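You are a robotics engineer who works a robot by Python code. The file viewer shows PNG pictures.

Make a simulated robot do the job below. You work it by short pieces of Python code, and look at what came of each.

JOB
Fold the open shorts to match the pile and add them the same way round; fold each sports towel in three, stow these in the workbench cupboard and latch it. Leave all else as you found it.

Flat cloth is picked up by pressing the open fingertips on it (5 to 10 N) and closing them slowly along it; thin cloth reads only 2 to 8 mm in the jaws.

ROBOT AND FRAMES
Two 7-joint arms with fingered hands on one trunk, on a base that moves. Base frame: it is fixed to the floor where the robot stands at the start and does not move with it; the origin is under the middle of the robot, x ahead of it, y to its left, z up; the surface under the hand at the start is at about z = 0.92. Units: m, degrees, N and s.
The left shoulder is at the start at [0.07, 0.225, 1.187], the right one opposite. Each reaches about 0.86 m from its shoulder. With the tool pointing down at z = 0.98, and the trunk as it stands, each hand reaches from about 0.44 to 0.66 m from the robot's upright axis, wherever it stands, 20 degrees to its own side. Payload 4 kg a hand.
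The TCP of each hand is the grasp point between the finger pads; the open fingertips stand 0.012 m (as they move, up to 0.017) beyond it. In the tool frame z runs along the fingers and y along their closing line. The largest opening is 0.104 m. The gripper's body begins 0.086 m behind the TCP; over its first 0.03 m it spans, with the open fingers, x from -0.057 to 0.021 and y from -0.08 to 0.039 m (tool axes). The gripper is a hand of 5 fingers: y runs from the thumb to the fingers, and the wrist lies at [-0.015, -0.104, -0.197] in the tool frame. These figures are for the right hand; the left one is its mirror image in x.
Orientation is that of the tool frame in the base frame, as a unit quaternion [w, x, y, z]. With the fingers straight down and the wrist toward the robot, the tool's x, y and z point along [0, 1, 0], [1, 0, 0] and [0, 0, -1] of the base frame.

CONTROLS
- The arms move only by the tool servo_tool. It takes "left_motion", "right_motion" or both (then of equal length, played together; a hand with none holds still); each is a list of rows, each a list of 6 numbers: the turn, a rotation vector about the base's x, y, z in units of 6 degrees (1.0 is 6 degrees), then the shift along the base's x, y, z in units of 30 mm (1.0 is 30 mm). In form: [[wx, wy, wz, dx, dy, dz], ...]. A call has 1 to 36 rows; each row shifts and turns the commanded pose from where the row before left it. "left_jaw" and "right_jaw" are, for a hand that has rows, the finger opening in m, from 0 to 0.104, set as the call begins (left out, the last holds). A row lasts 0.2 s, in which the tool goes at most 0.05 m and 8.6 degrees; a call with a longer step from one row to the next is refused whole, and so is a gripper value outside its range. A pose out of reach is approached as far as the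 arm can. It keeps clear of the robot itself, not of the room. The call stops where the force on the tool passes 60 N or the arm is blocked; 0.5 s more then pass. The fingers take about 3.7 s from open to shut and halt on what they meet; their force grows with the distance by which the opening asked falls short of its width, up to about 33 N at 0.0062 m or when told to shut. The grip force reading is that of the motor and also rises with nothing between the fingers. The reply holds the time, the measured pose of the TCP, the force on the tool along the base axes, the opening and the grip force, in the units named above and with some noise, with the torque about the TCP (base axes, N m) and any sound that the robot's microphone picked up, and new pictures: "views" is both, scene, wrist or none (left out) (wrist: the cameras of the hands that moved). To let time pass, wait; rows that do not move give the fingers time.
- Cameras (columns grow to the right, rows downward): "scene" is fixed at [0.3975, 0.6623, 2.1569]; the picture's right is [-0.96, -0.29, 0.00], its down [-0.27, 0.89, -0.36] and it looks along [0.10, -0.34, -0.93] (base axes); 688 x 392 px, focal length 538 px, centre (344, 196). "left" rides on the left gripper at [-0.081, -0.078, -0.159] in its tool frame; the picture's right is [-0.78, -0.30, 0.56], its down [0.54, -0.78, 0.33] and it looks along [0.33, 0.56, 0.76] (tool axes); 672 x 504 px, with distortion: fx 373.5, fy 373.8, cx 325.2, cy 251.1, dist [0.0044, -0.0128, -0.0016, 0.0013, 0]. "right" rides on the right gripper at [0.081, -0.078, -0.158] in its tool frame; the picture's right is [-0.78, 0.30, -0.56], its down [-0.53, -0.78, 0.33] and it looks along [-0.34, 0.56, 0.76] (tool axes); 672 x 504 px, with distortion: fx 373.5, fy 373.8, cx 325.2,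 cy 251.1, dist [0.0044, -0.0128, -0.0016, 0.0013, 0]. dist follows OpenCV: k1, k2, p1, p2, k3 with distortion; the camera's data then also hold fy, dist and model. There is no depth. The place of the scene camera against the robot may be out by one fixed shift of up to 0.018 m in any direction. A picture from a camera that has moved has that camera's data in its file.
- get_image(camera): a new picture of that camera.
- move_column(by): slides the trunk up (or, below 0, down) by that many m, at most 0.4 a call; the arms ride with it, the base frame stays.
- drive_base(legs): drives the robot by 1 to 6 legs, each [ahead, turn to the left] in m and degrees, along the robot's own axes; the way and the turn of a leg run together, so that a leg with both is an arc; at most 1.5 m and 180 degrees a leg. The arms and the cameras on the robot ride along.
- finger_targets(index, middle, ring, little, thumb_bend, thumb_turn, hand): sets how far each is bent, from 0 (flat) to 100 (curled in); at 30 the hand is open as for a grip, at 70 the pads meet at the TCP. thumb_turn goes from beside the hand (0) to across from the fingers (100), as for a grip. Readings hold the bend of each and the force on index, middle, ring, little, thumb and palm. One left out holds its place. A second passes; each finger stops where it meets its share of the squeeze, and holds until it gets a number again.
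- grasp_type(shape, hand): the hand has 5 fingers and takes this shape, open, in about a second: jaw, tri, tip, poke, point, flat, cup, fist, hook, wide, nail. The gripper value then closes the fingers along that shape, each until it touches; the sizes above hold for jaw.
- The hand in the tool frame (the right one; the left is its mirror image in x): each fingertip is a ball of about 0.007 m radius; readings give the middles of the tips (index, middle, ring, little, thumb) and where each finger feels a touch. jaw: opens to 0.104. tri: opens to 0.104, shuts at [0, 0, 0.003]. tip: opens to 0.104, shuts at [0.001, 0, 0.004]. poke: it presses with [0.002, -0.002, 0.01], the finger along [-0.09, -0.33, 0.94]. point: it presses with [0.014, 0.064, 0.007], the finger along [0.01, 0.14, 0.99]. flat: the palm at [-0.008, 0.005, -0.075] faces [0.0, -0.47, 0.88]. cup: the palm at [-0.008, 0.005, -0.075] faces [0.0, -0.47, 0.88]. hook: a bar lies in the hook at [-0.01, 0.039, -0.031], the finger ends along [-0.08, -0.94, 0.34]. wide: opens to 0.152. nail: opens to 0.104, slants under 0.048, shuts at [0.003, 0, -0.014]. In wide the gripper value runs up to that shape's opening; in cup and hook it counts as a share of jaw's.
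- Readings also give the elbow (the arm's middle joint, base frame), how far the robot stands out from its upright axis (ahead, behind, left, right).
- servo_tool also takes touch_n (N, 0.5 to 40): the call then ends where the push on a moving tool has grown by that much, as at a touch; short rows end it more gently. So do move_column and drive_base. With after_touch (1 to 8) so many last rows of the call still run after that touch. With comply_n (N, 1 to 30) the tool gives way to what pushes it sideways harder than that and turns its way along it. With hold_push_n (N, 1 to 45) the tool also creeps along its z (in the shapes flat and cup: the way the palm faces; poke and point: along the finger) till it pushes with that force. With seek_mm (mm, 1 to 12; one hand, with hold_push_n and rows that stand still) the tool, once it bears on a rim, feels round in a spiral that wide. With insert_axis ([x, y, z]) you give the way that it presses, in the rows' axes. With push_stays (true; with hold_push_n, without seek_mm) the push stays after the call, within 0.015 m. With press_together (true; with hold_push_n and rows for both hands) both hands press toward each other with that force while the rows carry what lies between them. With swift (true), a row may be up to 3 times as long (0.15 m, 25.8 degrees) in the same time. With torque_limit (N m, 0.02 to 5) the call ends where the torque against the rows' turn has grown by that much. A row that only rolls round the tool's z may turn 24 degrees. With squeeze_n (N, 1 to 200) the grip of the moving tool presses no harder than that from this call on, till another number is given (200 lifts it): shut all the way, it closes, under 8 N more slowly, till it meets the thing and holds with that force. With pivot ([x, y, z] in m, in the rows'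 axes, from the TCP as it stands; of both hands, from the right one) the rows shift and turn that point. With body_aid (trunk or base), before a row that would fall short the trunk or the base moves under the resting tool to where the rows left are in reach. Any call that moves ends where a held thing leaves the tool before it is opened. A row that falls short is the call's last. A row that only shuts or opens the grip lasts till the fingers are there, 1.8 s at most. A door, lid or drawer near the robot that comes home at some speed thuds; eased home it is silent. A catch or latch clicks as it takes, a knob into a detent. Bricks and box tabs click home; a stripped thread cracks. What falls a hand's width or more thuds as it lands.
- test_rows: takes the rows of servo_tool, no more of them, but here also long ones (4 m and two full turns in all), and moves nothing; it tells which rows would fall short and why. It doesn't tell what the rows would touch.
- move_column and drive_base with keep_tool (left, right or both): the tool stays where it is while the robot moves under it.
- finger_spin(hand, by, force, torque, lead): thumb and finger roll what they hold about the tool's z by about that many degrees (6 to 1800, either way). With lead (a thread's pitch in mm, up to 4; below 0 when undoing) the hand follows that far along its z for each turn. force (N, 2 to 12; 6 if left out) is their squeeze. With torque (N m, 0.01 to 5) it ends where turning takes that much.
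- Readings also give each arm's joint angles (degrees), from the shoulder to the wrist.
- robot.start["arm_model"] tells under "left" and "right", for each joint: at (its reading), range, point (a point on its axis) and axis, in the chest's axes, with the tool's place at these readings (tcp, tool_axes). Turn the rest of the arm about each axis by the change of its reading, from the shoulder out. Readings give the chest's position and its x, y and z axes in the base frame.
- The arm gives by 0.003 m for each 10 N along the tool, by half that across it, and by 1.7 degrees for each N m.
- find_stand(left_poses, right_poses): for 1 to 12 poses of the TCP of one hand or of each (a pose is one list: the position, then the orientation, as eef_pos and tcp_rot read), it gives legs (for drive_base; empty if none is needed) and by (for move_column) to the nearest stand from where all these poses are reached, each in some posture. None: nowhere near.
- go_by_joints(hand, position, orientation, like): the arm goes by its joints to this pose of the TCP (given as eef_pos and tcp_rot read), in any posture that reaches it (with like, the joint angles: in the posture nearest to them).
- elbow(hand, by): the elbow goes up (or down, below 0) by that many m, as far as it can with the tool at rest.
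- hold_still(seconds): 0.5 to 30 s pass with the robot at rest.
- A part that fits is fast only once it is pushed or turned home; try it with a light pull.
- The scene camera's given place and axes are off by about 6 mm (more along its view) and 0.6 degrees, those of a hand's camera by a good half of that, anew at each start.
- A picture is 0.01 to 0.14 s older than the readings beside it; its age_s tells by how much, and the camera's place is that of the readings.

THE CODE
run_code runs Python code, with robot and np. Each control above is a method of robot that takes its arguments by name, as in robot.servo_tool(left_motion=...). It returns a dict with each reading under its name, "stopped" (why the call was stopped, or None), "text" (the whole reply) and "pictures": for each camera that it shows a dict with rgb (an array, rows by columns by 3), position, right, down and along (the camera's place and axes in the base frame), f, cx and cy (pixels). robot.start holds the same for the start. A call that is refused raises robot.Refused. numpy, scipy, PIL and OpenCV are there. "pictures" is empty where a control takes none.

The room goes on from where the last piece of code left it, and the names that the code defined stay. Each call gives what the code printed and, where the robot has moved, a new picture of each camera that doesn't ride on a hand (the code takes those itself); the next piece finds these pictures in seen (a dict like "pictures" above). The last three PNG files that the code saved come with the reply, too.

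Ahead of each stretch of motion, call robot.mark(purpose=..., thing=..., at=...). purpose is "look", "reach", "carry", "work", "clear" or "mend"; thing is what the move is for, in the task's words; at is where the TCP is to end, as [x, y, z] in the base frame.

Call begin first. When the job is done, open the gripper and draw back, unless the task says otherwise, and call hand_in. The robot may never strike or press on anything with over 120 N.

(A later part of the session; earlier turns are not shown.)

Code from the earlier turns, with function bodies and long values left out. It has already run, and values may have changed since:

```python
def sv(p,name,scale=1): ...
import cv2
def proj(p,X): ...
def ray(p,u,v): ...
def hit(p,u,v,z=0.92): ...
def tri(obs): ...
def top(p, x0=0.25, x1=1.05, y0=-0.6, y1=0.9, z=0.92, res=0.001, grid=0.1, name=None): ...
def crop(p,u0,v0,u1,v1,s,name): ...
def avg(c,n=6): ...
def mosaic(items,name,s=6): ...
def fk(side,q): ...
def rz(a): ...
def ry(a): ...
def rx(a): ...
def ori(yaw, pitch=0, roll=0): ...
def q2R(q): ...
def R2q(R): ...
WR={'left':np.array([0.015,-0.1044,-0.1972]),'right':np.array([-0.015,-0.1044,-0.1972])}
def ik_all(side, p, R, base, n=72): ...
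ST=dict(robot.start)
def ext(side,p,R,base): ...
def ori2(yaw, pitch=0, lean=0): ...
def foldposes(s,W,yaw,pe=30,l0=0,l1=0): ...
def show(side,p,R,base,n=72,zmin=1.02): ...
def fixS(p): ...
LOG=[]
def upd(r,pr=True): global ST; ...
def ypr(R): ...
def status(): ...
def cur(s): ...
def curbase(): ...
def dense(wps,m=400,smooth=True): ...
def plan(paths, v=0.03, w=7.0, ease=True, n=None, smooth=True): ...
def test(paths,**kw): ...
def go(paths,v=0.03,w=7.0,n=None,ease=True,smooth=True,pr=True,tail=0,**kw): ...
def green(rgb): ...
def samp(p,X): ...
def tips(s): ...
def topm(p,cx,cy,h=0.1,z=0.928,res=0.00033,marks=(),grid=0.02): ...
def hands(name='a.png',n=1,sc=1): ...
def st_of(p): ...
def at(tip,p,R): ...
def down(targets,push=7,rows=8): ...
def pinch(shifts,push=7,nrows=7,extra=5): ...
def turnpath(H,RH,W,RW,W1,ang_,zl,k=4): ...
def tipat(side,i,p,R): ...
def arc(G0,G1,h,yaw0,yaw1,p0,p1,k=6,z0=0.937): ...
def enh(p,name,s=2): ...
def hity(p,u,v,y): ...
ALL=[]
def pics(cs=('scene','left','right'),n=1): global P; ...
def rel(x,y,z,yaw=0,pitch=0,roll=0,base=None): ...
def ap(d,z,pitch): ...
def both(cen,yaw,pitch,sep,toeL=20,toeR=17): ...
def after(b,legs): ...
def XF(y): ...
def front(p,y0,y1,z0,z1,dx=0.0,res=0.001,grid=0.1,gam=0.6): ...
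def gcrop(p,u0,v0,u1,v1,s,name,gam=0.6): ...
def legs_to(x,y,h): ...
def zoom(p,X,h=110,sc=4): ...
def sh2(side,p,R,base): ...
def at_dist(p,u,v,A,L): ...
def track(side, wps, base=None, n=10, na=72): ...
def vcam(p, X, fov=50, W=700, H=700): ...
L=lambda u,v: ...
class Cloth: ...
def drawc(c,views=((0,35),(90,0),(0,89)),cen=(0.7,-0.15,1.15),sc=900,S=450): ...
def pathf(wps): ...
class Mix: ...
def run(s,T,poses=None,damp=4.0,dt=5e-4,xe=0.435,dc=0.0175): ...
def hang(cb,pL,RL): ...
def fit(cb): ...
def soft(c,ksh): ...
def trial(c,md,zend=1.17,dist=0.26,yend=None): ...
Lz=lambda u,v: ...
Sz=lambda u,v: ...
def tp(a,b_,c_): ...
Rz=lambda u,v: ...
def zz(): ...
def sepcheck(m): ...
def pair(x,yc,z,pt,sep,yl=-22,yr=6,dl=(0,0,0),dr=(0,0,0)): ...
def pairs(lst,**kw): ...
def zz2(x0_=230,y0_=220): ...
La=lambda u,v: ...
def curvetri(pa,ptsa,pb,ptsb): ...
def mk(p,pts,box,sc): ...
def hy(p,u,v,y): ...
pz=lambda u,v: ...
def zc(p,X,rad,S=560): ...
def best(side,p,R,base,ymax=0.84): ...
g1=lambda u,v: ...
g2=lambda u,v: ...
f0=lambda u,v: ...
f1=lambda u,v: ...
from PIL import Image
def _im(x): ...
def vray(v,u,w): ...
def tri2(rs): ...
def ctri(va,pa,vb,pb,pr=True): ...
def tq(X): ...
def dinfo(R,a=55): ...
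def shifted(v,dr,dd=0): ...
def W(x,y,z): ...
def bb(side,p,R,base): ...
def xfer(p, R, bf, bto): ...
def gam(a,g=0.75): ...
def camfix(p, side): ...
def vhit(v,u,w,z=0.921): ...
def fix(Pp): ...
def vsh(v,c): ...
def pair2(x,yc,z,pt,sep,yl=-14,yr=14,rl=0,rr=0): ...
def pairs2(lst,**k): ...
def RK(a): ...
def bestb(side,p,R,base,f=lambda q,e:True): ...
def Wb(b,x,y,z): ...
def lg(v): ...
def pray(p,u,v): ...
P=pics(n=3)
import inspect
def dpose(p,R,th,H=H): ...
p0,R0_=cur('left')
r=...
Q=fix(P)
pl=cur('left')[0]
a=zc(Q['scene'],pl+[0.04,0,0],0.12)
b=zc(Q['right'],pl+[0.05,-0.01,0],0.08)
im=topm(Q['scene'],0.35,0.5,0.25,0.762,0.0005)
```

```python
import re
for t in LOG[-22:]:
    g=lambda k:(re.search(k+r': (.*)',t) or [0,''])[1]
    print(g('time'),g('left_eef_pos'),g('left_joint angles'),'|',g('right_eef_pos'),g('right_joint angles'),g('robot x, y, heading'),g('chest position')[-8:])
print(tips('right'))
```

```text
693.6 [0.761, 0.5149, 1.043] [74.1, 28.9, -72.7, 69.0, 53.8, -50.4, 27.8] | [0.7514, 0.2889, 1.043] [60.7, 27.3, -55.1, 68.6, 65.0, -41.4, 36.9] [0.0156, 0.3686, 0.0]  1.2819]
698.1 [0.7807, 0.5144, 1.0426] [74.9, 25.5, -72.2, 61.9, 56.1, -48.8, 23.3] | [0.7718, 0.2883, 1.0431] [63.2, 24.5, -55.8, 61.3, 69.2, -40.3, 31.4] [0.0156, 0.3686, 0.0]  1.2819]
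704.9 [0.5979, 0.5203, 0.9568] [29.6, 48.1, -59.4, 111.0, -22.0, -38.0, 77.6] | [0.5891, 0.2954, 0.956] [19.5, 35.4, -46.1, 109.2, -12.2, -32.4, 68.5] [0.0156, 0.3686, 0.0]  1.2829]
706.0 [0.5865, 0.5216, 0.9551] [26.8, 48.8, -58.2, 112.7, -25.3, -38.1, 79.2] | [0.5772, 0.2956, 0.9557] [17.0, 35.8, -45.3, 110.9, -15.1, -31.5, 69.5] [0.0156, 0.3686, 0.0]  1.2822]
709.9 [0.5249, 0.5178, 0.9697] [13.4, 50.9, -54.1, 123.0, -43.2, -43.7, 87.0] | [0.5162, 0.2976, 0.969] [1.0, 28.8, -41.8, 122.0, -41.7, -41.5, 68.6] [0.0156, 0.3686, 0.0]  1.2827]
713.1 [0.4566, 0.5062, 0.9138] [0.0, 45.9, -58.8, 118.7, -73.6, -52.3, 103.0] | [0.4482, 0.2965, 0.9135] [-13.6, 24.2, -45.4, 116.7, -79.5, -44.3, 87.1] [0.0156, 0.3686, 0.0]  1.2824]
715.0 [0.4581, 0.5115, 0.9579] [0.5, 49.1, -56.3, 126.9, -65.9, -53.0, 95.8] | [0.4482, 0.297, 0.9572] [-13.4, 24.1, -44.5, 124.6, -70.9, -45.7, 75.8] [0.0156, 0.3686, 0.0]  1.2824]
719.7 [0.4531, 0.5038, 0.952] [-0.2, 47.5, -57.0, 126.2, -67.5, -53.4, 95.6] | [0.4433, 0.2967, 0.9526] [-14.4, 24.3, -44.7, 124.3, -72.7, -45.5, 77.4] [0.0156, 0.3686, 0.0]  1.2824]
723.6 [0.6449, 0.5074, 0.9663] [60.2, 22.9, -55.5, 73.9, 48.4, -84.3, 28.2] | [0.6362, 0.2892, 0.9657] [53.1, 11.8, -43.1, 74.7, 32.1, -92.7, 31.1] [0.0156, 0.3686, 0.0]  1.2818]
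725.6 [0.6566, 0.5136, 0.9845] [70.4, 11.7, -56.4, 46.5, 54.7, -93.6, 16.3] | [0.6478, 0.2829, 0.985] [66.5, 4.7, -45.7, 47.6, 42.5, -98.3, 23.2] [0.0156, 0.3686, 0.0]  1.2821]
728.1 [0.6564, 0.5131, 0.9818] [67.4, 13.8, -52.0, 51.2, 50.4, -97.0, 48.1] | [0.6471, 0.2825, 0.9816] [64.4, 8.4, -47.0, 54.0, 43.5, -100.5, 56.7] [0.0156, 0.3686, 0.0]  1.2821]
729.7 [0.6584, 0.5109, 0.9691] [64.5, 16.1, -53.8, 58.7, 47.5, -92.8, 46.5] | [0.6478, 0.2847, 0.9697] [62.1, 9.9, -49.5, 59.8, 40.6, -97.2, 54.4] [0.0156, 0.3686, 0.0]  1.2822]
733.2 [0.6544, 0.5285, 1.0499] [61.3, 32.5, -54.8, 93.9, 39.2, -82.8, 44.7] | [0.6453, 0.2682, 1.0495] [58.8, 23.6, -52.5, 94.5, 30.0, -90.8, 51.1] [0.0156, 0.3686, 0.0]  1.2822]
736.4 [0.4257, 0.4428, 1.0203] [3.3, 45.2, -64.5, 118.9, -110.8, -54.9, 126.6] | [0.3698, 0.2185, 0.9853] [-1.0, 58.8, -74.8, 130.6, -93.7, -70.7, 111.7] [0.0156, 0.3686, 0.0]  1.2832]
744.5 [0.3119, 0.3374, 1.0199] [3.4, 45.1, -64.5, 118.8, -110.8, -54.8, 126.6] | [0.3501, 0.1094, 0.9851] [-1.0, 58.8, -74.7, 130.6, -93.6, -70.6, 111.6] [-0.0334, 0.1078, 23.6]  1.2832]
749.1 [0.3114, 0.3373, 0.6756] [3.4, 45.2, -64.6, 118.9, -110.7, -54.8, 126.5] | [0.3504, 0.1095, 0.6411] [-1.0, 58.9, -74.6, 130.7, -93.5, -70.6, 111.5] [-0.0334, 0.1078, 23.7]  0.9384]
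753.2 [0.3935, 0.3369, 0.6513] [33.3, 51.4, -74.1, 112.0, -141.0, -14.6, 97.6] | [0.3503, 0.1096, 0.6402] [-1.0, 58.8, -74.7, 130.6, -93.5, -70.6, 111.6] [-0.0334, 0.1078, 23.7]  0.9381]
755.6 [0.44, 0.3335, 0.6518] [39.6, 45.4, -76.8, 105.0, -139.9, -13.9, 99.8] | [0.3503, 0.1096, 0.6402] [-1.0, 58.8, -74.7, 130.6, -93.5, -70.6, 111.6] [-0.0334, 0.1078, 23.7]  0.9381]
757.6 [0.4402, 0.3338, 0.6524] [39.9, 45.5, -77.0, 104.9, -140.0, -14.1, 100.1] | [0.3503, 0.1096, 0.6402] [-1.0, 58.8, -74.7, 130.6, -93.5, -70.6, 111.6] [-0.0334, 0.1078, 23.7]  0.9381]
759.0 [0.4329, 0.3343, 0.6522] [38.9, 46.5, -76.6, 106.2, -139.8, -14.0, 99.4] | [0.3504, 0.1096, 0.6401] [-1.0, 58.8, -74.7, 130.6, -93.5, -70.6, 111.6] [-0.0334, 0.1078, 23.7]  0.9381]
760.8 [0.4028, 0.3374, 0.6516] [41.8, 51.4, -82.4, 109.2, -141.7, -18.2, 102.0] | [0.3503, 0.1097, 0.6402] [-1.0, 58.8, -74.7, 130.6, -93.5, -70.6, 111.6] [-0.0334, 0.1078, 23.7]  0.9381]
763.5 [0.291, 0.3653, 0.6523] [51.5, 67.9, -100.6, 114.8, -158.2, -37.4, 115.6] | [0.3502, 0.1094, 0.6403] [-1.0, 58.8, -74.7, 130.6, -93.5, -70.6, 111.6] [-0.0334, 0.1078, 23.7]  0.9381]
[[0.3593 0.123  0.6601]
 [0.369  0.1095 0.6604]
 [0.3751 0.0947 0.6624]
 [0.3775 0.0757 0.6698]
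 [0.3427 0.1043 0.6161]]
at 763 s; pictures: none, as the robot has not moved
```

```python
H=np.array([0.482,0.895,0])
def dpt(th,r,z,off=0.01):
    a=np.radians(-92.25-th); n=np.radians(-2.25-th)
    return np.array([H[0]+r*np.cos(a)+off*np.cos(n),H[1]+r*np.sin(a)+off*np.sin(n),z])
print(dpt(15.75,0.608,0,0),dpt(15.75,0.608,0,0.02),dpt(15.75,0.26,0,0))
b=curbase()
for cz in (1.09,1.18,1.28):
  for (pt,rl) in ((0,0),(-10,15),(-10,-15),(10,20)):
    out=[]
    for th,mm in ((15.75,-10),(38,0),(60,12),(82,25)):
        x=bestb('left',dpt(th,0.47,0.737),ori(-2.25-th+mm,pt,rl),(*b[:3],cz),lambda q,e:q[5]<0 and e[2]>0.86)
        out.append(None if x is None else (round(x[0]),x[1].round().astype(int).tolist(),x[2].round(2).tolist(),x[3].round(2).tolist()))
    print(cz,pt,rl); [print('    ',o) for o in out]
```

```text
[0.29411767 0.31675764 0.        ] [0.3131388 0.3105773 0.       ] [0.40165558 0.64772531 0.        ]
1.09 0 0
     (32, [24, 41, -33, 112, 56, -70, -12], [-0.03, 0.58, 0.86], [0.26, 0.51, 0.93])
     (24, [-12, 48, 9, 120, 77, -78, -47], [-0.18, 0.56, 0.87], [0.12, 0.61, 0.93])
     (34, [83, 99, -113, 98, 130, -58, -97], [-0.22, 0.63, 1.09], [0.02, 0.76, 0.93])
     (24, [58, 79, -87, 40, 138, -91, -131], [-0.12, 0.66, 1.05], [-0.03, 0.94, 0.93])
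1.09 -10 15
     (27, [30, 37, -43, 117, 35, -81, -3], [-0.0, 0.57, 0.86], [0.27, 0.44, 0.95])
     (12, [-15, 49, 4, 132, 55, -75, -39], [-0.19, 0.55, 0.88], [0.11, 0.54, 0.95])
     (30, [-33, 45, 40, 114, 80, -84, -84], [-0.26, 0.52, 0.89], [-0.0, 0.69, 0.95])
     (35, [-31, 72, 29, 68, 108, -80, -122], [-0.22, 0.62, 1.0], [-0.05, 0.88, 0.95])
1.09 -10 -15
     (47, [50, 47, -61, 97, 82, -66, -8], [0.02, 0.63, 0.94], [0.32, 0.54, 0.94])
     (34, [11, 63, -22, 110, 90, -78, -36], [-0.13, 0.63, 0.94], [0.18, 0.63, 0.94])
     (43, [-5, 88, -20, 93, 119, -72, -79], [-0.18, 0.65, 1.07], [0.08, 0.76, 0.94])
     (23, [80, 71, -118, 38, 135, -92, -122], [-0.08, 0.67, 1.06], [0.04, 0.93, 0.94])
1.09 10 20
     (22, [14, 45, -35, 122, 33, -53, -10], [-0.08, 0.58, 0.86], [0.2, 0.47, 0.91])
     (17, [-30, 40, 20, 127, 76, -60, -68], [-0.24, 0.5, 0.87], [0.05, 0.58, 0.91])
     (30, [-36, 45, 42, 100, 104, -82, -105], [-0.27, 0.52, 0.9], [-0.05, 0.74, 0.91])
     (21, [10, 77, -27, 38, 140, -94, -148], [-0.16, 0.65, 1.01], [-0.09, 0.93, 0.91])
1.18 0 0
     (43, [10, 24, -19, 101, 45, -70, -31], [-0.05, 0.49, 0.88], [0.26, 0.51, 0.93])
     (35, [-13, 34, 8, 109, 67, -79, -61], [-0.17, 0.49, 0.91], [0.12, 0.61, 0.93])
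     (40, [-26, 60, 13, 88, 101, -73, -94], [-0.23, 0.58, 1.03], [0.02, 0.76, 0.93])
     None
1.18 -10 15
     (37, [10, 19, -24, 107, 20, -77, -26], [-0.03, 0.46, 0.87], [0.27, 0.44, 0.95])
     (23, [-15, 13, 15, 121, 37, -86, -71], [-0.15, 0.39, 0.86], [0.11, 0.54, 0.95])
     (36, [-28, 37, 31, 104, 71, -79, -94], [-0.24, 0.49, 0.94], [-0.0, 0.69, 0.95])
     (40, [-13, 66, 6, 56, 106, -75, -131], [-0.19, 0.62, 1.05], [-0.05, 0.88, 0.95])
1.18 -10 -15
     (56, [43, 42, -63, 88, 79, -58, -16], [0.02, 0.61, 1.0], [0.32, 0.54, 0.94])
     (44, [11, 59, -31, 100, 86, -69, -44], [-0.12, 0.62, 1.01], [0.18, 0.63, 0.94])
     (48, [15, 78, -47, 83, 114, -67, -84], [-0.16, 0.65, 1.1], [0.08, 0.76, 0.94])
     None
1.18 10 20
     (34, [-4, 17, -11, 110, 32, -54, -48], [-0.1, 0.42, 0.86], [0.2, 0.47, 0.91])
     (30, [-20, 12, 25, 114, 64, -77, -91], [-0.18, 0.38, 0.87], [0.05, 0.58, 0.91])
     (36, [-30, 42, 31, 89, 100, -77, -116], [-0.25, 0.51, 0.96], [-0.05, 0.74, 0.91])
     None
1.28 0 0
     (59, [22, 37, -52, 85, 56, -40, -24], [-0.03, 0.56, 1.03], [0.26, 0.51, 0.93])
     (51, [-11, 35, -4, 93, 69, -63, -71], [-0.17, 0.5, 1.01], [0.12, 0.61, 0.93])
     (53, [-11, 59, -15, 71, 109, -62, -108], [-0.18, 0.59, 1.11], [0.02, 0.76, 0.93])
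     None
1.28 -10 15
     (53, [18, 30, -49, 91, 23, -53, -10], [-0.03, 0.52, 1.01], [0.27, 0.44, 0.95])
     (40, [-18, 20, 5, 104, 40, -63, -72], [-0.17, 0.42, 0.98], [0.11, 0.54, 0.95])
     (47, [-19, 73, -28, 88, 114, -26, -107], [-0.2, 0.62, 1.17], [-0.0, 0.69, 0.95])
     (24, [11, 53, -2, 29, 92, -76, -148], [-0.11, 0.61, 1.09], [-0.05, 0.88, 0.95])
1.28 -10 -15
     (60, [48, 37, -84, 70, 93, -41, -29], [0.06, 0.59, 1.1], [0.32, 0.54, 0.94])
     (61, [22, 56, -56, 83, 93, -53, -55], [-0.09, 0.62, 1.1], [0.18, 0.63, 0.94])
     (51, [20, 65, -56, 65, 112, -64, -93], [-0.12, 0.63, 1.14], [0.08, 0.76, 0.94])
     None
1.28 10 20
     (52, [3, 31, -35, 92, 31, -28, -32], [-0.09, 0.5, 0.99], [0.2, 0.47, 0.91])
     (48, [-16, 55, -26, 96, 105, -19, -101], [-0.2, 0.57, 1.09], [0.05, 0.58, 0.91])
     (41, [-21, 39, 19, 70, 100, -72, -131], [-0.21, 0.51, 1.04], [-0.05, 0.74, 0.91])
     None
at 763 s; pictures: none, as the robot has not moved
```

```python
def tipsT(w,side='left'):
    a=w/2+0.007
    T=np.array([[0.006,a,0.004],[-0.011,a,0.004],[-0.027,a,0],[-0.043,a+0.002,-0.013],[0,-a-0.001,0.003]])
    if side=='left': T[:,0]*=-1
    return T
def doorfr(X,th):
    a=np.radians(-92.25-th); n=np.radians(-2.25-th); X=np.atleast_2d(X)
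    return np.stack([(X-H)@[np.cos(a),np.sin(a),0],(X-H)@[np.cos(n),np.sin(n),0],X[:,2]-0.762],1)
def swing(th,gap=0.0,dz=0,w=0.06):
    u=(th-15.75)/(82-15.75); R=ori(-18-24*u,-3-7*u,5+15*u); T=tipsT(w)@R.T
    p=dpt(th,0.47,0.737+dz,0.027+gap)-T[0]
    d=doorfr(p+T,th); k=d[:4][d[:4,2]<0.004+dz,1].min()-0.027-gap
    n=np.radians(-2.25-th); p=p-k*np.array([np.cos(n),np.sin(n),0])
    return p,R
for th in (15.75,30,45,60,72,82):
    p,R=swing(th); print(th,p.round(3),'wrist',(p+R@WR['left']).round(3),'cam',(p+R@[-0.081,-0.078,-0.159]).round(3)); print(doorfr(p+tipsT(0.06)@R.T,th)[:,1:].round(3).tolist())
def track2(side,wps,q,base,n=8,na=72):
    Pp,Rq=dense(list(wps)); q=np.array(q); out=[]
    for i in np.linspace(0,len(Pp)-1,n*3+1).astype(int)[1:]:
        r=ik_all(side,Pp[i],Rq[int(i)].as_matrix(),base,na)
        if not r: out.append(None); continue
        x=min(r,key=lambda x:np.sum((x[1]-q)**2)+ 6*max(0,25-x[0])**2); q=x[1]; out.append((Pp[i].round(2).tolist(),round(x[0]),q.round().astype(int).tolist(),x[2].round(2).tolist()))
    for x in out[2::3]: print('  ',x)
    return q
p0,R0c=cur('left'); up=0.17
A1=(p0-R0c[:,2]*0.035,R0c)
b2=(*b[:3],b[3]+up)
A1u=(A1[0]+[0,0,up],R0c)
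Rm=ori(-35,55,-20)
wps=[A1u,(np.array([0.29,0.40,0.825]),Rm),swing(15.75,0.02,0.06),swing(15.75,0.02)]
q=track2('left',[(p0,R0c),A1],ST['left_joint angles'],b,n=1)
q=track2('left',wps,q,b2); print()
q=track2('left',[swing(t) for t in (15.75,30,45,60,72,82)],q,b2)
```

```text
15.75 [0.329 0.456 0.743] wrist [0.239 0.483 0.946] cam [0.234 0.387 0.899]
[[0.027, -0.025], [0.027, -0.024], [0.027, -0.018], [0.03, -0.004], [-0.048, -0.02]]
30 [0.226 0.499 0.745] wrist [0.139 0.521 0.95 ] cam [0.126 0.43  0.896]
[[0.032, -0.025], [0.029, -0.023], [0.027, -0.016], [0.028, -0.001], [-0.043, -0.017]]
45 [0.133 0.569 0.746] wrist [0.047 0.585 0.952] cam [0.025 0.499 0.893]
[[0.038, -0.025], [0.032, -0.022], [0.028, -0.014], [0.027, 0.001], [-0.034, -0.015]]
60 [0.058 0.661 0.747] wrist [-0.028  0.671  0.953] cam [-0.056  0.591  0.888]
[[0.044, -0.025], [0.036, -0.021], [0.029, -0.013], [0.027, 0.004], [-0.023, -0.013]]
72 [0.015 0.749 0.748] wrist [-0.073  0.755  0.954] cam [-0.106  0.681  0.885]
[[0.044, -0.025], [0.035, -0.02], [0.027, -0.011], [0.024, 0.006], [-0.017, -0.011]]
82 [-0.006  0.827  0.749] wrist [-0.096  0.83   0.953] cam [-0.133  0.76   0.881]
[[0.046, -0.025], [0.036, -0.019], [0.027, -0.01], [0.023, 0.007], [-0.009, -0.01]]
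   ([0.26, 0.38, 0.65], 16, [71, 70, -127, 117, -148, -44, 104], [-0.08, 0.67, 0.89])
   ([0.27, 0.38, 0.82], 20, [71, 70, -127, 117, -137, -48, 137], [-0.07, 0.67, 1.06])
   ([0.28, 0.39, 0.82], 3, [81, 66, -137, 116, -121, -51, 169], [-0.05, 0.67, 1.07])
   ([0.3, 0.41, 0.82], 26, [-9, 54, -17, 118, -49, 25, 111], [-0.18, 0.58, 0.91])
   ([0.32, 0.43, 0.82], 6, [3, 45, -13, 123, -110, 48, 166], [-0.12, 0.57, 0.87])
   ([0.35, 0.45, 0.81], 15, [14, 11, -3, 120, -145, 96, 157], [0.01, 0.44, 0.8])
   ([0.35, 0.45, 0.79], 12, [17, 12, -9, 118, -152, 99, 159], [0.02, 0.45, 0.8])
   ([0.35, 0.45, 0.77], 11, [14, 12, -9, 117, -153, 95, 157], [0.0, 0.44, 0.8])
   ([0.35, 0.45, 0.74], 13, [12, 16, -12, 114, -151, 88, 159], [-0.02, 0.45, 0.8])

   ([0.26, 0.48, 0.74], 18, [-1, 22, -2, 126, -144, 89, 152], [-0.09, 0.46, 0.8])
   ([0.2, 0.51, 0.74], 13, [-11, 26, 10, 131, -136, 88, 143], [-0.15, 0.46, 0.81])
   ([0.14, 0.56, 0.75], 14, [-21, 28, 25, 130, -126, 87, 131], [-0.2, 0.46, 0.83])
   ([0.09, 0.61, 0.75], 19, [-28, 31, 37, 125, -115, 85, 117], [-0.24, 0.46, 0.86])
   ([0.05, 0.67, 0.75], 28, [-32, 36, 45, 116, -107, 83, 104], [-0.26, 0.48, 0.88])
   ([0.02, 0.73, 0.75], 32, [-34, 42, 49, 105, -100, 82, 93], [-0.27, 0.5, 0.91])
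   ([0.01, 0.78, 0.75], 31, [-35, 48, 49, 93, -95, 80, 83], [-0.26, 0.53, 0.93])
   ([-0.01, 0.83, 0.75], 33, [-33, 54, 47, 81, -90, 79, 74], [-0.25, 0.56, 0.95])
at 763 s; pictures: none, as the robot has not moved
```

```python
def swing(th,gap=0.0,dz=0,w=0.066):
    u=(th-15.75)/(82-15.75); R=ori(-36-6*u,-3-7*u,8+12*u); T=tipsT(w)@R.T
    p=dpt(th,0.47,0.735+dz,0.027+gap)-T[0]
    d=doorfr(p+T,th); k=d[:4][d[:4,2]<0.005+dz,1].min()-0.027-gap
    n=np.radians(-2.25-th); p=p-k*np.array([np.cos(n),np.sin(n),0])
    return p,R
for th in (15.75,45,82):
    p,R=swing(th); print(th,p.round(3)); print(doorfr(p+tipsT(0.066)@R.T,th)[:,1:].round(3).tolist())
print(ypr(R0c))
U=np.array([0,0,up])
for mid in ([ori(-105,10,50),ori(-80,8,20)],[ori(-95,5,50),ori(-70,0,20)],[ori(-110,20,45),ori(-85,15,15)]):
    wps=[(np.array([0.28,0.39,0.822]),mid[0]),(np.array([0.31,0.42,0.815]),mid[1]),swing(15.75,0.015,0.06),swing(15.75,0.015)]
    q=track2('left',[A1u]+wps,[60,70,-110,117,-156,-42,115],b2)
    m=plan({'left':[A1]+[(p-U,R) for p,R in wps+[swing(t) for t in (30,45,60,72,82)]]},v=0.04,w=8)
    print(len(m['left_motion']))
    m=plan({'left':[A1]+[(p-U,R) for p,R in wps+[swing(t) for t in (30,45,60,72,82)]]},n=36)
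    print(robot.test_rows(**m)['text'][:400])
```

```text
15.75 [0.333 0.467 0.742]
[[0.027, -0.027], [0.032, -0.025], [0.037, -0.018], [0.044, -0.003], [-0.048, -0.021]]
45 [0.13  0.581 0.744]
[[0.031, -0.027], [0.029, -0.023], [0.027, -0.016], [0.028, 0.001], [-0.049, -0.016]]
82 [-0.008  0.829  0.747]
[[0.046, -0.027], [0.036, -0.021], [0.027, -0.012], [0.023, 0.005], [-0.013, -0.011]]
z=[ 0.96 -0.3  -0.  ] y=[-0.3  -0.96  0.01]
   ([0.27, 0.38, 0.82], 3, [97, 67, -144, 121, -157, -33, 134], [-0.05, 0.67, 1.11])
   ([0.28, 0.39, 0.82], 27, [65, 71, -93, 117, -38, 40, 32], [-0.08, 0.67, 1.05])
   ([0.29, 0.4, 0.82], 26, [70, 68, -93, 118, -52, 37, 66], [-0.06, 0.67, 1.06])
   ([0.31, 0.42, 0.82], 29, [74, 64, -93, 115, -66, 40, 99], [-0.03, 0.67, 1.06])
   ([0.33, 0.45, 0.81], 29, [75, 63, -93, 115, -89, 38, 140], [-0.02, 0.67, 1.06])
   ([0.35, 0.46, 0.8], 1, [47, 53, -56, 115, -116, 63, 171], [-0.02, 0.64, 0.97])
   ([0.35, 0.46, 0.78], 20, [21, 30, -20, 114, -131, 85, 152], [-0.01, 0.54, 0.85])
   ([0.35, 0.46, 0.74], 26, [16, 26, -17, 110, -136, 83, 146], [-0.02, 0.51, 0.83])
35
left hand would fall short: row 6, 7, 9, 10, 11, 12 (row 6: joint 3, 5 at its end (1 is at the shoulder); short by 0.004 m and 5.0 degrees; another posture of the arm reaches the last pose; with body_aid the robot looks for a place from which the rows are in reach)
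left fingertips at the last pose, as now bent (base frame): [[-0.004, 0.822, 0.57], [0.009, 0.835, 0.576], [0.012, 0.848, 0.586], [0.0
   ([0.27, 0.38, 0.82], 11, [88, 72, -136, 125, -151, -25, 128], [-0.08, 0.67, 1.09])
   ([0.28, 0.39, 0.82], 17, [60, 74, -90, 127, -57, 23, 53], [-0.1, 0.67, 1.05])
   ([0.29, 0.4, 0.82], 16, [68, 70, -91, 128, -88, 28, 106], [-0.07, 0.67, 1.06])
   ([0.31, 0.42, 0.82], 21, [74, 64, -91, 123, -96, 40, 135], [-0.03, 0.67, 1.06])
   ([0.33, 0.45, 0.81], 15, [75, 61, -91, 119, -104, 42, 157], [-0.02, 0.67, 1.06])
   ([0.35, 0.46, 0.8], 3, [41, 51, -49, 115, -118, 67, 169], [-0.02, 0.63, 0.95])
   ([0.35, 0.46, 0.78], 20, [21, 30, -20, 114, -131, 85, 152], [-0.01, 0.54, 0.85])
   ([0.35, 0.46, 0.74], 26, [16, 26, -17, 110, -136, 83, 146], [-0.02, 0.51, 0.83])
33
left hand would fall short: row 8, 10, 11, 12, 24 (row 8: joint 3, 5 at its end (1 is at the shoulder); short by 0.007 m and 8.0 degrees; another posture of the arm reaches the last pose; with body_aid the robot looks for a place from which the rows are in reach)
left fingertips at the last pose, as now bent (base frame): [[-0.004, 0.822, 0.57], [0.009, 0.835, 0.576], [0.013, 0.848, 0.586], [0.023
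   ([0.27, 0.38, 0.82], 28, [40, 72, -74, 116, -25, 42, 1], [-0.11, 0.66, 1.02])
   ([0.28, 0.39, 0.82], 39, [60, 63, -83, 105, -36, 61, 34], [-0.04, 0.66, 1.03])
   ([0.29, 0.4, 0.82], 38, [63, 63, -83, 106, -43, 55, 59], [-0.04, 0.66, 1.03])
   ([0.31, 0.42, 0.82], 39, [67, 61, -84, 105, -53, 53, 86], [-0.02, 0.66, 1.04])
   ([0.33, 0.45, 0.81], 33, [67, 62, -83, 111, -79, 43, 128], [-0.03, 0.66, 1.04])
   ([0.35, 0.46, 0.8], 1, [47, 53, -56, 115, -116, 63, 171], [-0.02, 0.64, 0.97])
   ([0.35, 0.46, 0.78], 20, [21, 30, -20, 114, -131, 85, 152], [-0.01, 0.54, 0.85])
   ([0.35, 0.46, 0.74], 26, [16, 26, -17, 110, -136, 83, 146], [-0.02, 0.51, 0.83])
37
left hand would fall short: row 6, 7, 8, 10, 12 (row 6: joint 3, 5 at its end (1 is at the shoulder); short by 0.005 m and 9.0 degrees; another posture of the arm reaches the last pose; with body_aid the robot looks for a place from which the rows are in reach)
left fingertips at the last pose, as now bent (base frame): [[-0.004, 0.822, 0.57], [0.008, 0.835, 0.576], [0.012, 0.848, 0.586], [0.023,
at 763 s; pictures: scene
```

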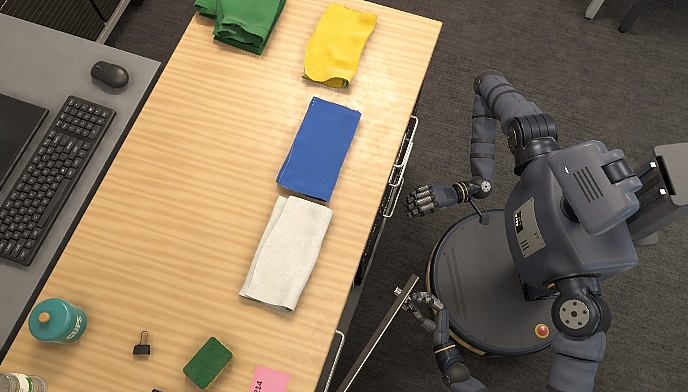

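```python
up=0.19; U=np.array([0,0,up]); b2=(*b[:3],b[3]+up)
def dp(side,wps,q0,base,n=24,na=90,f=lambda q,e:q[5]<0,pr=4):
    Pp,Rq=dense(list(wps)); prev=[(0.0,np.array(q0,float),[])]
    for i in np.linspace(0,len(Pp)-1,n+1).astype(int)[1:]:
        r=[x for x in ik_all(side,Pp[i],Rq[int(i)].as_matrix(),base,na) if f(x[1],x[2])]
        if not r: print('no ik at',Pp[i].round(2)); return None
        Qp=np.array([x[1] for x in prev]); C=np.array([x[0] for x in prev]); new=[]
        for x in r:
            c=C+np.sum((Qp-x[1])**2,1)+3*max(0,25-x[0])**2; j=c.argmin(); new.append((c[j],x[1],prev[j][2]+[(Pp[i].round(2).tolist(),round(x[0]),x[1].round().astype(int).tolist(),x[2].round(2).tolist())]))
        prev=new
    bst=min(prev,key=lambda x:x[0])
    if pr:
        for x in bst[2][pr-1::pr]: print('   ',x)
    return bst
A1=(p0-R0c[:,2]*0.03,R0c); A1u=(A1[0]+U,R0c)
rest=[swing(15.75,0.015,0.06),swing(15.75,0.015)]+[swing(t) for t in (30,45,60,72,82)]
cands={
 'a':[(np.array([0.31,0.38,0.84]),ori(0,70,-25)),(np.array([0.35,0.44,0.82]),ori(-10,35,0))],
 'b':[(np.array([0.31,0.37,0.84]),ori(-45,45,45)),(np.array([0.35,0.43,0.82]),ori(-25,25,10))],
 'c':[(np.array([0.32,0.38,0.84]),ori(-70,25,50)),(np.array([0.36,0.44,0.82]),ori(-45,10,20))],
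 'd':[(np.array([0.33,0.40,0.84]),ori(-90,0,55)),(np.array([0.37,0.45,0.82]),ori(-70,0,20))],
 'e':[(np.array([0.32,0.38,0.84]),ori(10,65,0)),(np.array([0.35,0.44,0.82]),ori(0,30,0))]}
for k,wps in cands.items():
    x=dp('left',[A1u]+wps+rest[:2],[56,70,-106,117,-158,-42,115],b2); print(k,x and round(x[0]))
    m=plan({'left':[A1]+[(p-U,R) for p,R in wps+rest[:2]]},v=0.035,w=7)
    print(len(m['left_motion']),robot.test_rows(**m)['text'][:200])
```

```text
([0.29, 0.38, 0.84], 32, [40, 57, -107, 112, -110, -72, 132], [-0.06, 0.63, 0.97])
    ([0.33, 0.39, 0.84], 20, [43, 59, -101, 124, -74, -62, 137], [-0.06, 0.64, 0.99])
    ([0.35, 0.44, 0.82], 19, [63, 67, -104, 125, -38, -31, 107], [-0.06, 0.66, 1.06])
    ([0.35, 0.46, 0.81], 25, [92, 61, -121, 119, 40, -22, 36], [-0.01, 0.67, 1.12])
    ([0.35, 0.46, 0.79], 25, [94, 53, -122, 113, 66, -30, 10], [0.03, 0.66, 1.13])
    ([0.35, 0.46, 0.74], 27, [86, 51, -120, 108, 59, -27, 13], [0.04, 0.66, 1.1])
a 7763
35 every row is in reach
left fingertips at the last pose, as now bent (base frame): [[0.353, 0.455, 0.547], [0.365, 0.469, 0.549], [0.367, 0.485, 0.556], [0.378, 0.493, 0.569], [0.345, 0.468, 0.55]]
    ([0.29, 0.37, 0.84], 22, [72, 68, -123, 122, -125, -34, 117], [-0.06, 0.67, 1.07])
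    ([0.33, 0.38, 0.84], 18, [77, 65, -122, 126, -81, -24, 110], [-0.04, 0.67, 1.08])
    ([0.35, 0.43, 0.82], 20, [86, 63, -122, 124, -18, -21, 84], [-0.02, 0.67, 1.11])
    ([0.35, 0.46, 0.81], 26, [92, 59, -119, 118, 53, -25, 20], [0.0, 0.67, 1.13])
    ([0.35, 0.46, 0.79], 31, [90, 54, -115, 113, 66, -33, 7], [0.03, 0.66, 1.12])
    ([0.35, 0.46, 0.74], 33, [82, 53, -114, 108, 60, -30, 9], [0.03, 0.66, 1.09])
b 6274
23 every row is in reach
left fingertips at the last pose, as now bent (base frame): [[0.352, 0.454, 0.547], [0.364, 0.469, 0.549], [0.367, 0.485, 0.556], [0.378, 0.493, 0.569], [0.345, 0.468, 0.55]]
    ([0.3, 0.38, 0.84], 21, [80, 68, -126, 122, -139, -24, 129], [-0.06, 0.67, 1.09])
    ([0.34, 0.39, 0.84], 17, [93, 62, -130, 123, -89, -8, 115], [-0.02, 0.67, 1.13])
    ([0.36, 0.44, 0.82], 15, [101, 55, -132, 119, 31, -14, 30], [0.02, 0.66, 1.15])
    ([0.35, 0.46, 0.81], 23, [98, 55, -124, 116, 62, -26, 9], [0.02, 0.66, 1.14])
    ([0.35, 0.46, 0.79], 25, [94, 53, -122, 113, 66, -30, 10], [0.03, 0.66, 1.13])
    ([0.35, 0.46, 0.74], 27, [86, 51, -120, 108, 59, -27, 13], [0.04, 0.66, 1.1])
c 12055
21 every row is in reach
left fingertips at the last pose, as now bent (base frame): [[0.352, 0.454, 0.547], [0.364, 0.469, 0.549], [0.367, 0.485, 0.556], [0.378, 0.493, 0.569], [0.345, 0.468, 0.55]]
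    ([0.31, 0.39, 0.84], 19, [85, 68, -127, 125, -132, -15, 117], [-0.06, 0.67, 1.1])
    ([0.35, 0.42, 0.84], 23, [92, 62, -122, 121, 87, -9, -70], [-0.02, 0.67, 1.12])
    ([0.37, 0.45, 0.82], 36, [88, 55, -109, 108, 101, -32, -59], [0.02, 0.66, 1.12])
    ([0.35, 0.46, 0.81], 31, [88, 57, -110, 113, 77, -33, -15], [0.01, 0.66, 1.11])
    ([0.35, 0.46, 0.79], 31, [84, 56, -109, 113, 66, -36, 5], [0.02, 0.66, 1.1])
    ([0.35, 0.46, 0.74], 36, [77, 54, -108, 108, 60, -33, 6], [0.02, 0.66, 1.07])
d 49689
22 every row is in reach
left fingertips at the last pose, as now bent (base frame): [[0.352, 0.454, 0.546], [0.364, 0.469, 0.549], [0.367, 0.484, 0.555], [0.378, 0.493, 0.569], [0.345, 0.468, 0.55]]
    ([0.3, 0.38, 0.84], 27, [29, 58, -93, 117, -106, -61, 109], [-0.08, 0.63, 0.96])
    ([0.33, 0.39, 0.84], 15, [27, 55, -82, 129, -62, -61, 102], [-0.08, 0.62, 0.95])
    ([0.35, 0.44, 0.82], 15, [40, 63, -76, 129, -14, -43, 80], [-0.07, 0.65, 1.0])
    ([0.35, 0.46, 0.81], 24, [57, 62, -78, 120, 48, -40, 18], [-0.04, 0.66, 1.04])
    ([0.35, 0.46, 0.79], 31, [61, 57, -80, 113, 64, -49, -4], [-0.01, 0.65, 1.04])
    ([0.35, 0.46, 0.74], 36, [55, 55, -80, 108, 60, -44, -5], [-0.0, 0.65, 1.01])
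e 7729
31 every row is in reach
left fingertips at the last pose, as now bent (base frame): [[0.352, 0.454, 0.547], [0.364, 0.469, 0.549], [0.367, 0.485, 0.556], [0.378, 0.493, 0.57], [0.345, 0.468, 0.55]]
at 763 s; pictures: scene
```

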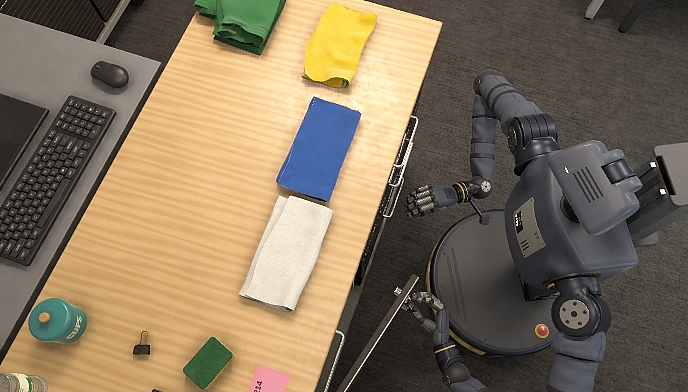

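```python
robot.mark(purpose='clear',thing='cupboard latch',at=A1[0].round(3).tolist())
m=plan({'left':[A1]},n=4,ease=False)
upd(robot.servo_tool(left_motion=[[0]*6]*2+m['left_motion'],left_jaw=0.066))
robot.mark(purpose='reach',thing='cupboard door',at=swing(15.75,0.015)[0].round(3).tolist())
upd(robot.move_column(by=0.19))
hands('a.png',2); Q=fix(P)
Image.fromarray(gam(topm(Q['scene'],0.35,0.5,0.25,0.762,0.0005),0.8)).save('t.png')
```

```text
t 766.3 stopped: None base [-0.0334, 0.1078, 23.7] chest z 0.9386
  left [0.2633, 0.3758, 0.6527] z=[ 0.96 -0.29 -0.  ] y=[-0.29 -0.96  0.  ] F [0.7, 0.3, -2.5] open 0.0644 gf 0.0 ff [0.0, 0.0, 0.1, 0.0, 0.0, 0.0] q [53, 72, -105, 117, -158, -40, 113] elb [-0.1, 0.662, 0.863]
  right [0.3502, 0.1096, 0.6402] z=[ 0.72  0.51 -0.47] y=[0.39 0.28 0.88] F [1.8, 0.5, 0.9] open 0.036 gf 0.2 ff [0.0, 0.0, 0.0, 0.0, 0.0, 0.0] q [-1, 59, -75, 130, -94, -71, 112] elb [0.233, -0.317, 0.751]
t 769.2 stopped: None base [-0.0334, 0.1078, 23.7] chest z 1.1285
  left [0.264, 0.3761, 0.842] z=[ 0.96 -0.29 -0.  ] y=[-0.29 -0.96  0.  ] F [-1.0, -0.1, -3.7] open 0.0644 gf 0.0 ff [0.1, 0.1, 0.0, 0.1, 0.0, 0.0] q [53, 72, -105, 117, -158, -40, 113] elb [-0.099, 0.662, 1.052]
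  right [0.3504, 0.1099, 0.8298] z=[ 0.72  0.51 -0.47] y=[0.39 0.28 0.88] F [2.6, 0.7, 1.7] open 0.036 gf 0.1 ff [0.0, 0.1, 0.0, 0.0, 0.0, 0.0] q [-1, 59, -75, 130, -94, -71, 112] elb [0.234, -0.317, 0.941]
at 769 s; pictures: scene, a.png, t.png
```

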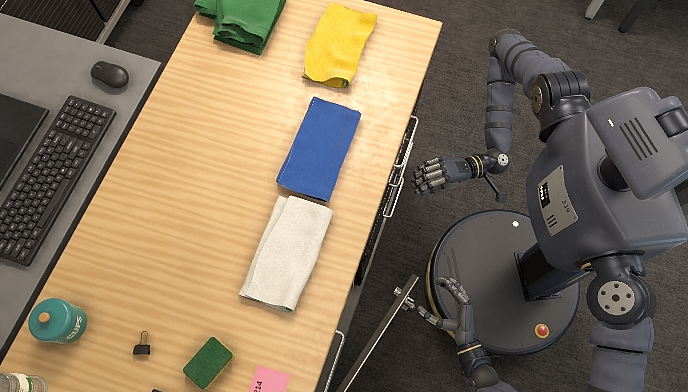

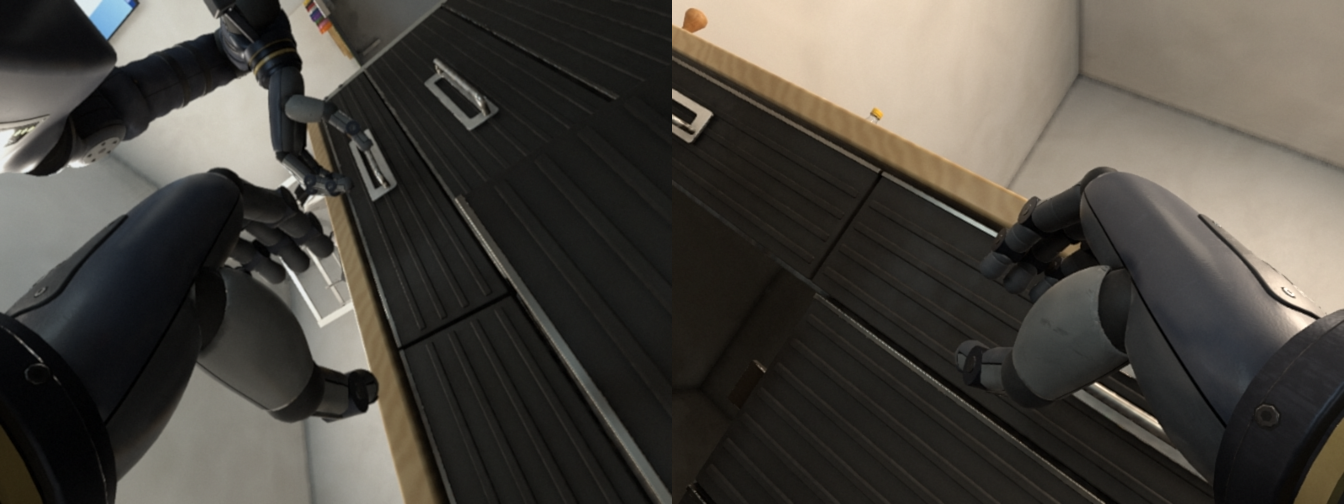

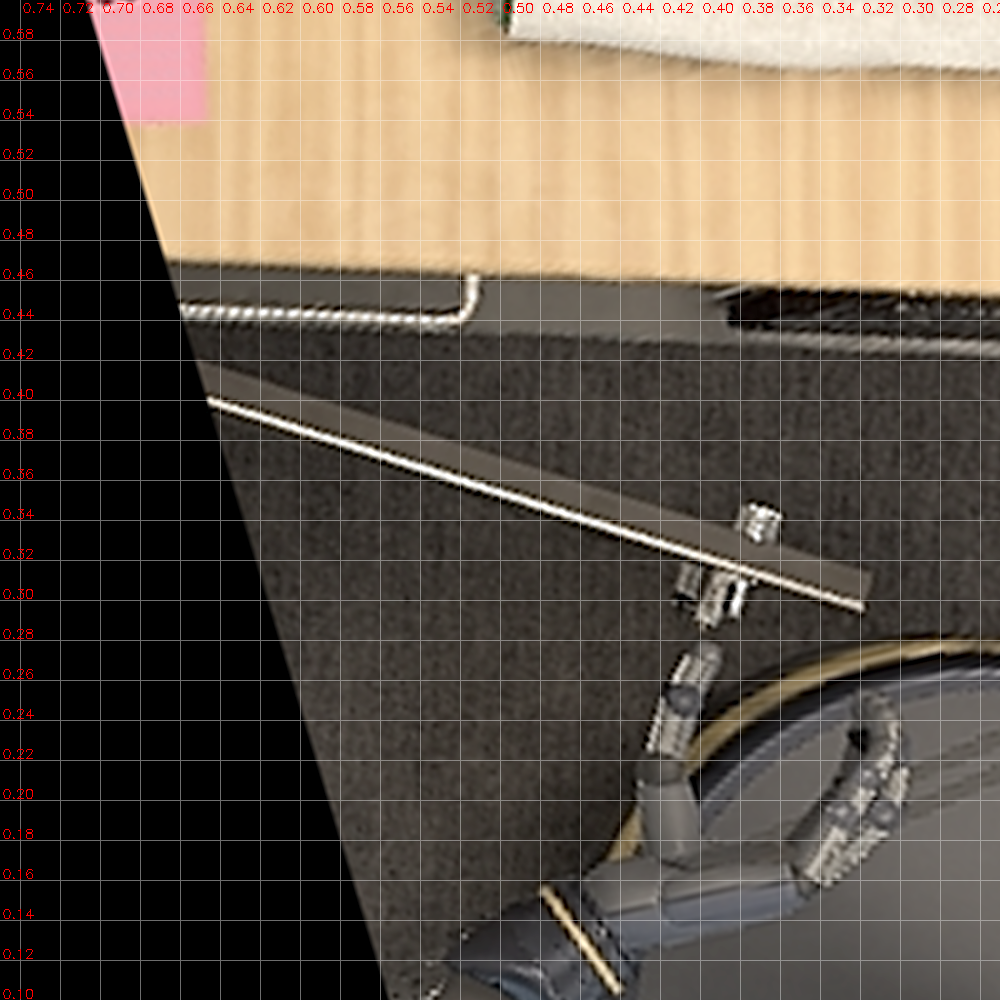

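```python
wps=cands['b']+rest[:2]
Pp,Rq=dense([cur('left')]+wps)
for i in range(0,400,33):
    R=Rq[i].as_matrix(); X=np.vstack([Pp[i]+tipsT(0.066)@R.T,Pp[i]+R@[-0.081,-0.078,-0.159],Pp[i]+R@[0,-0.06,-0.05],Pp[i]+R@[0.045,0.06,-0.04]])
    print(doorfr(X[[0,4,5,6]],15.75)[:,1:].round(3).tolist(),X[:,0].max().round(3))
m=plan({'left':wps},v=0.035,w=7); t=robot.test_rows(**m)['text']; print(len(m['left_motion']),t[:100])
```

```text
[[-0.042, 0.074], [-0.045, 0.08], [-0.208, -0.001], [-0.098, 0.08]] 0.279
[[-0.022, 0.081], [-0.033, 0.071], [-0.208, 0.012], [-0.087, 0.076]] 0.29
[[-0.003, 0.087], [-0.023, 0.063], [-0.204, 0.033], [-0.078, 0.074]] 0.304
[[0.016, 0.092], [-0.015, 0.056], [-0.195, 0.061], [-0.069, 0.073]] 0.329
[[0.035, 0.089], [-0.012, 0.05], [-0.179, 0.091], [-0.062, 0.074]] 0.356
[[0.049, 0.081], [-0.012, 0.043], [-0.157, 0.122], [-0.058, 0.075]] 0.381
[[0.055, 0.07], [-0.017, 0.038], [-0.132, 0.152], [-0.057, 0.077]] 0.398
[[0.051, 0.059], [-0.024, 0.039], [-0.123, 0.168], [-0.058, 0.084]] 0.407
[[0.046, 0.047], [-0.031, 0.04], [-0.111, 0.181], [-0.057, 0.09]] 0.414
[[0.042, 0.034], [-0.033, 0.039], [-0.094, 0.19], [-0.052, 0.092]] 0.42
[[0.042, 0.021], [-0.033, 0.027], [-0.092, 0.177], [-0.051, 0.08]] 0.421
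[[0.042, 0.0], [-0.033, 0.006], [-0.092, 0.157], [-0.051, 0.06]] 0.421
[[0.042, -0.025], [-0.033, -0.019], [-0.092, 0.132], [-0.051, 0.035]] 0.421
22 every row is in reach
left fingertips at the last pose, as now bent (base frame): [[0.376, 0.435, 0.
at 769 s; pictures: scene
```

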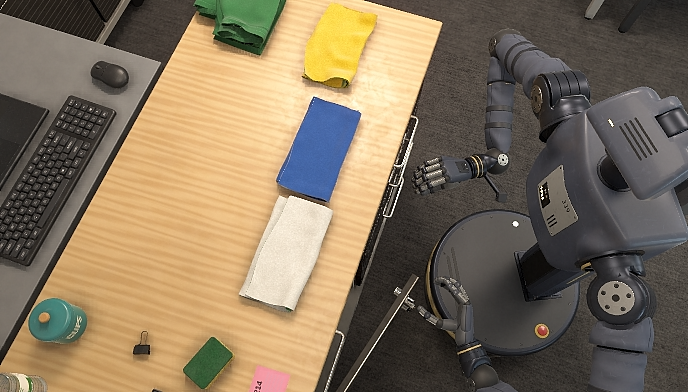

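```python
wps=cands['b']+[swing(15.75,0.011,0.06),swing(15.75,0.011)]
r=go({'left':wps},v=0.035,w=7)
hands('a.png',1); print(doorfr(tips('left'),15.75).round(3))
sw=[swing(t) for t in (25,35,45,55,65,74,82)]
m=plan({'left':sw},v=0.022,w=7); t=robot.test_rows(**m)['text']; print(len(m['left_motion']),t[:200])
x=dp('left',[cur('left')]+sw,ST['left_joint angles'],curbase())
```

```text
t 774.1 stopped: None base [-0.0334, 0.1078, 23.7] chest z 1.1273
  left [0.3432, 0.4639, 0.7423] z=[ 0.04  0.15 -0.99] y=[ 0.81 -0.58 -0.05] F [-0.8, 0.0, 0.6] open 0.0644 gf 0.1 ff [0.0, 0.1, 0.1, 0.0, 0.0, 0.0] q [97, 46, -135, 110, 51, -20, 27] elb [0.066, 0.648, 1.144]
  right [0.3505, 0.1096, 0.8303] z=[ 0.72  0.51 -0.47] y=[0.39 0.28 0.88] F [3.4, 0.0, 1.9] open 0.036 gf 0.0 ff [0.0, 0.0, 0.0, 0.0, 0.0, 0.1] q [-1, 59, -75, 131, -93, -71, 111] elb [0.234, -0.318, 0.94]
[[ 0.47   0.037 -0.026]
 [ 0.455  0.042 -0.024]
 [ 0.44   0.047 -0.018]
 [ 0.427  0.054 -0.004]
 [ 0.441 -0.037 -0.021]]
27 every row is in reach
left fingertips at the last pose, as now bent (base frame): [[0.019, 0.802, 0.735], [0.03, 0.814, 0.741], [0.039, 0.823, 0.75], [0.049, 0.828, 0.766], [-0.039, 0.855, 0.751]]
    ([0.25, 0.5, 0.74], 22, [74, 71, -108, 122, 54, -32, 1], [-0.08, 0.67, 1.09])
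    ([0.17, 0.55, 0.74], 18, [51, 88, -89, 126, 63, -27, -20], [-0.17, 0.65, 1.11])
    ([0.1, 0.61, 0.74], 22, [58, 100, -100, 122, 90, -21, -55], [-0.22, 0.63, 1.15])
    ([0.05, 0.68, 0.75], 28, [82, 109, -119, 111, 112, -31, -89], [-0.27, 0.6, 1.13])
    ([0.01, 0.75, 0.75], 25, [90, 110, -122, 97, 123, -40, -107], [-0.28, 0.59, 1.12])
    ([-0.01, 0.83, 0.75], 24, [87, 103, -121, 78, 140, -46, -125], [-0.25, 0.62, 1.12])
at 774 s; pictures: scene, a.png
```

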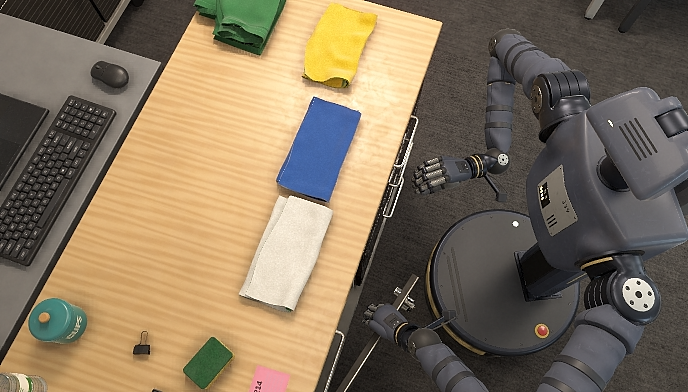

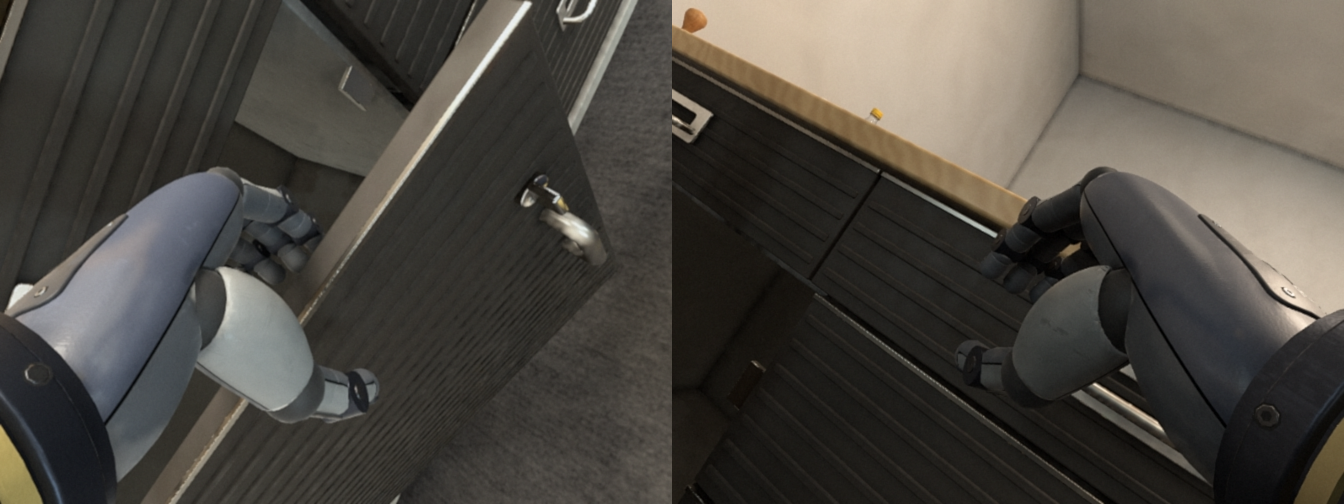

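```python
pts=np.array([[x,y,z] for x in (-0.1,0.1,0.3) for y in (0.7,0.9) for z in (0.1,0.5)])
sc=[]
for i,(c,p) in enumerate(ALL):
    uv=proj(p,pts); ok=(uv[:,0]>0)&(uv[:,0]<672)&(uv[:,1]>0)&(uv[:,1]<504); sc.append((int(ok.sum()),i,c,np.round(p['position'],2).tolist()))
sc.sort(reverse=True); print(sc[:8])
ims=[]
for s in sc[:4]:
    p=ALL[s[1]][1]; im=gam(p['rgb'],0.7).copy()
    for X,uv in zip(pts,proj(p,pts)):
        if np.isfinite(uv).all(): cv2.circle(im,(int(uv[0]),int(uv[1])),3,(255,0,0) if X[2]<0.2 else (0,255,0),-1)
    ims.append(im)
Image.fromarray(np.vstack([np.hstack(ims[:2]),np.hstack(ims[2:])])).save('z.png')
```

```text
[(12, 99, 'right', [0.6, 0.09, 1.29]), (12, 98, 'right', [0.61, 0.1, 1.29]), (12, 97, 'right', [0.64, 0.09, 1.3]), (12, 96, 'right', [0.62, 0.11, 1.29]), (12, 95, 'right', [0.66, 0.1, 1.31]), (12, 35, 'left', [0.8, -0.46, 1.26]), (12, 28, 'right', [0.8, 0.01, 1.16]), (12, 27, 'left', [0.76, -0.0, 1.16])]
at 774 s; pictures: z.png
```

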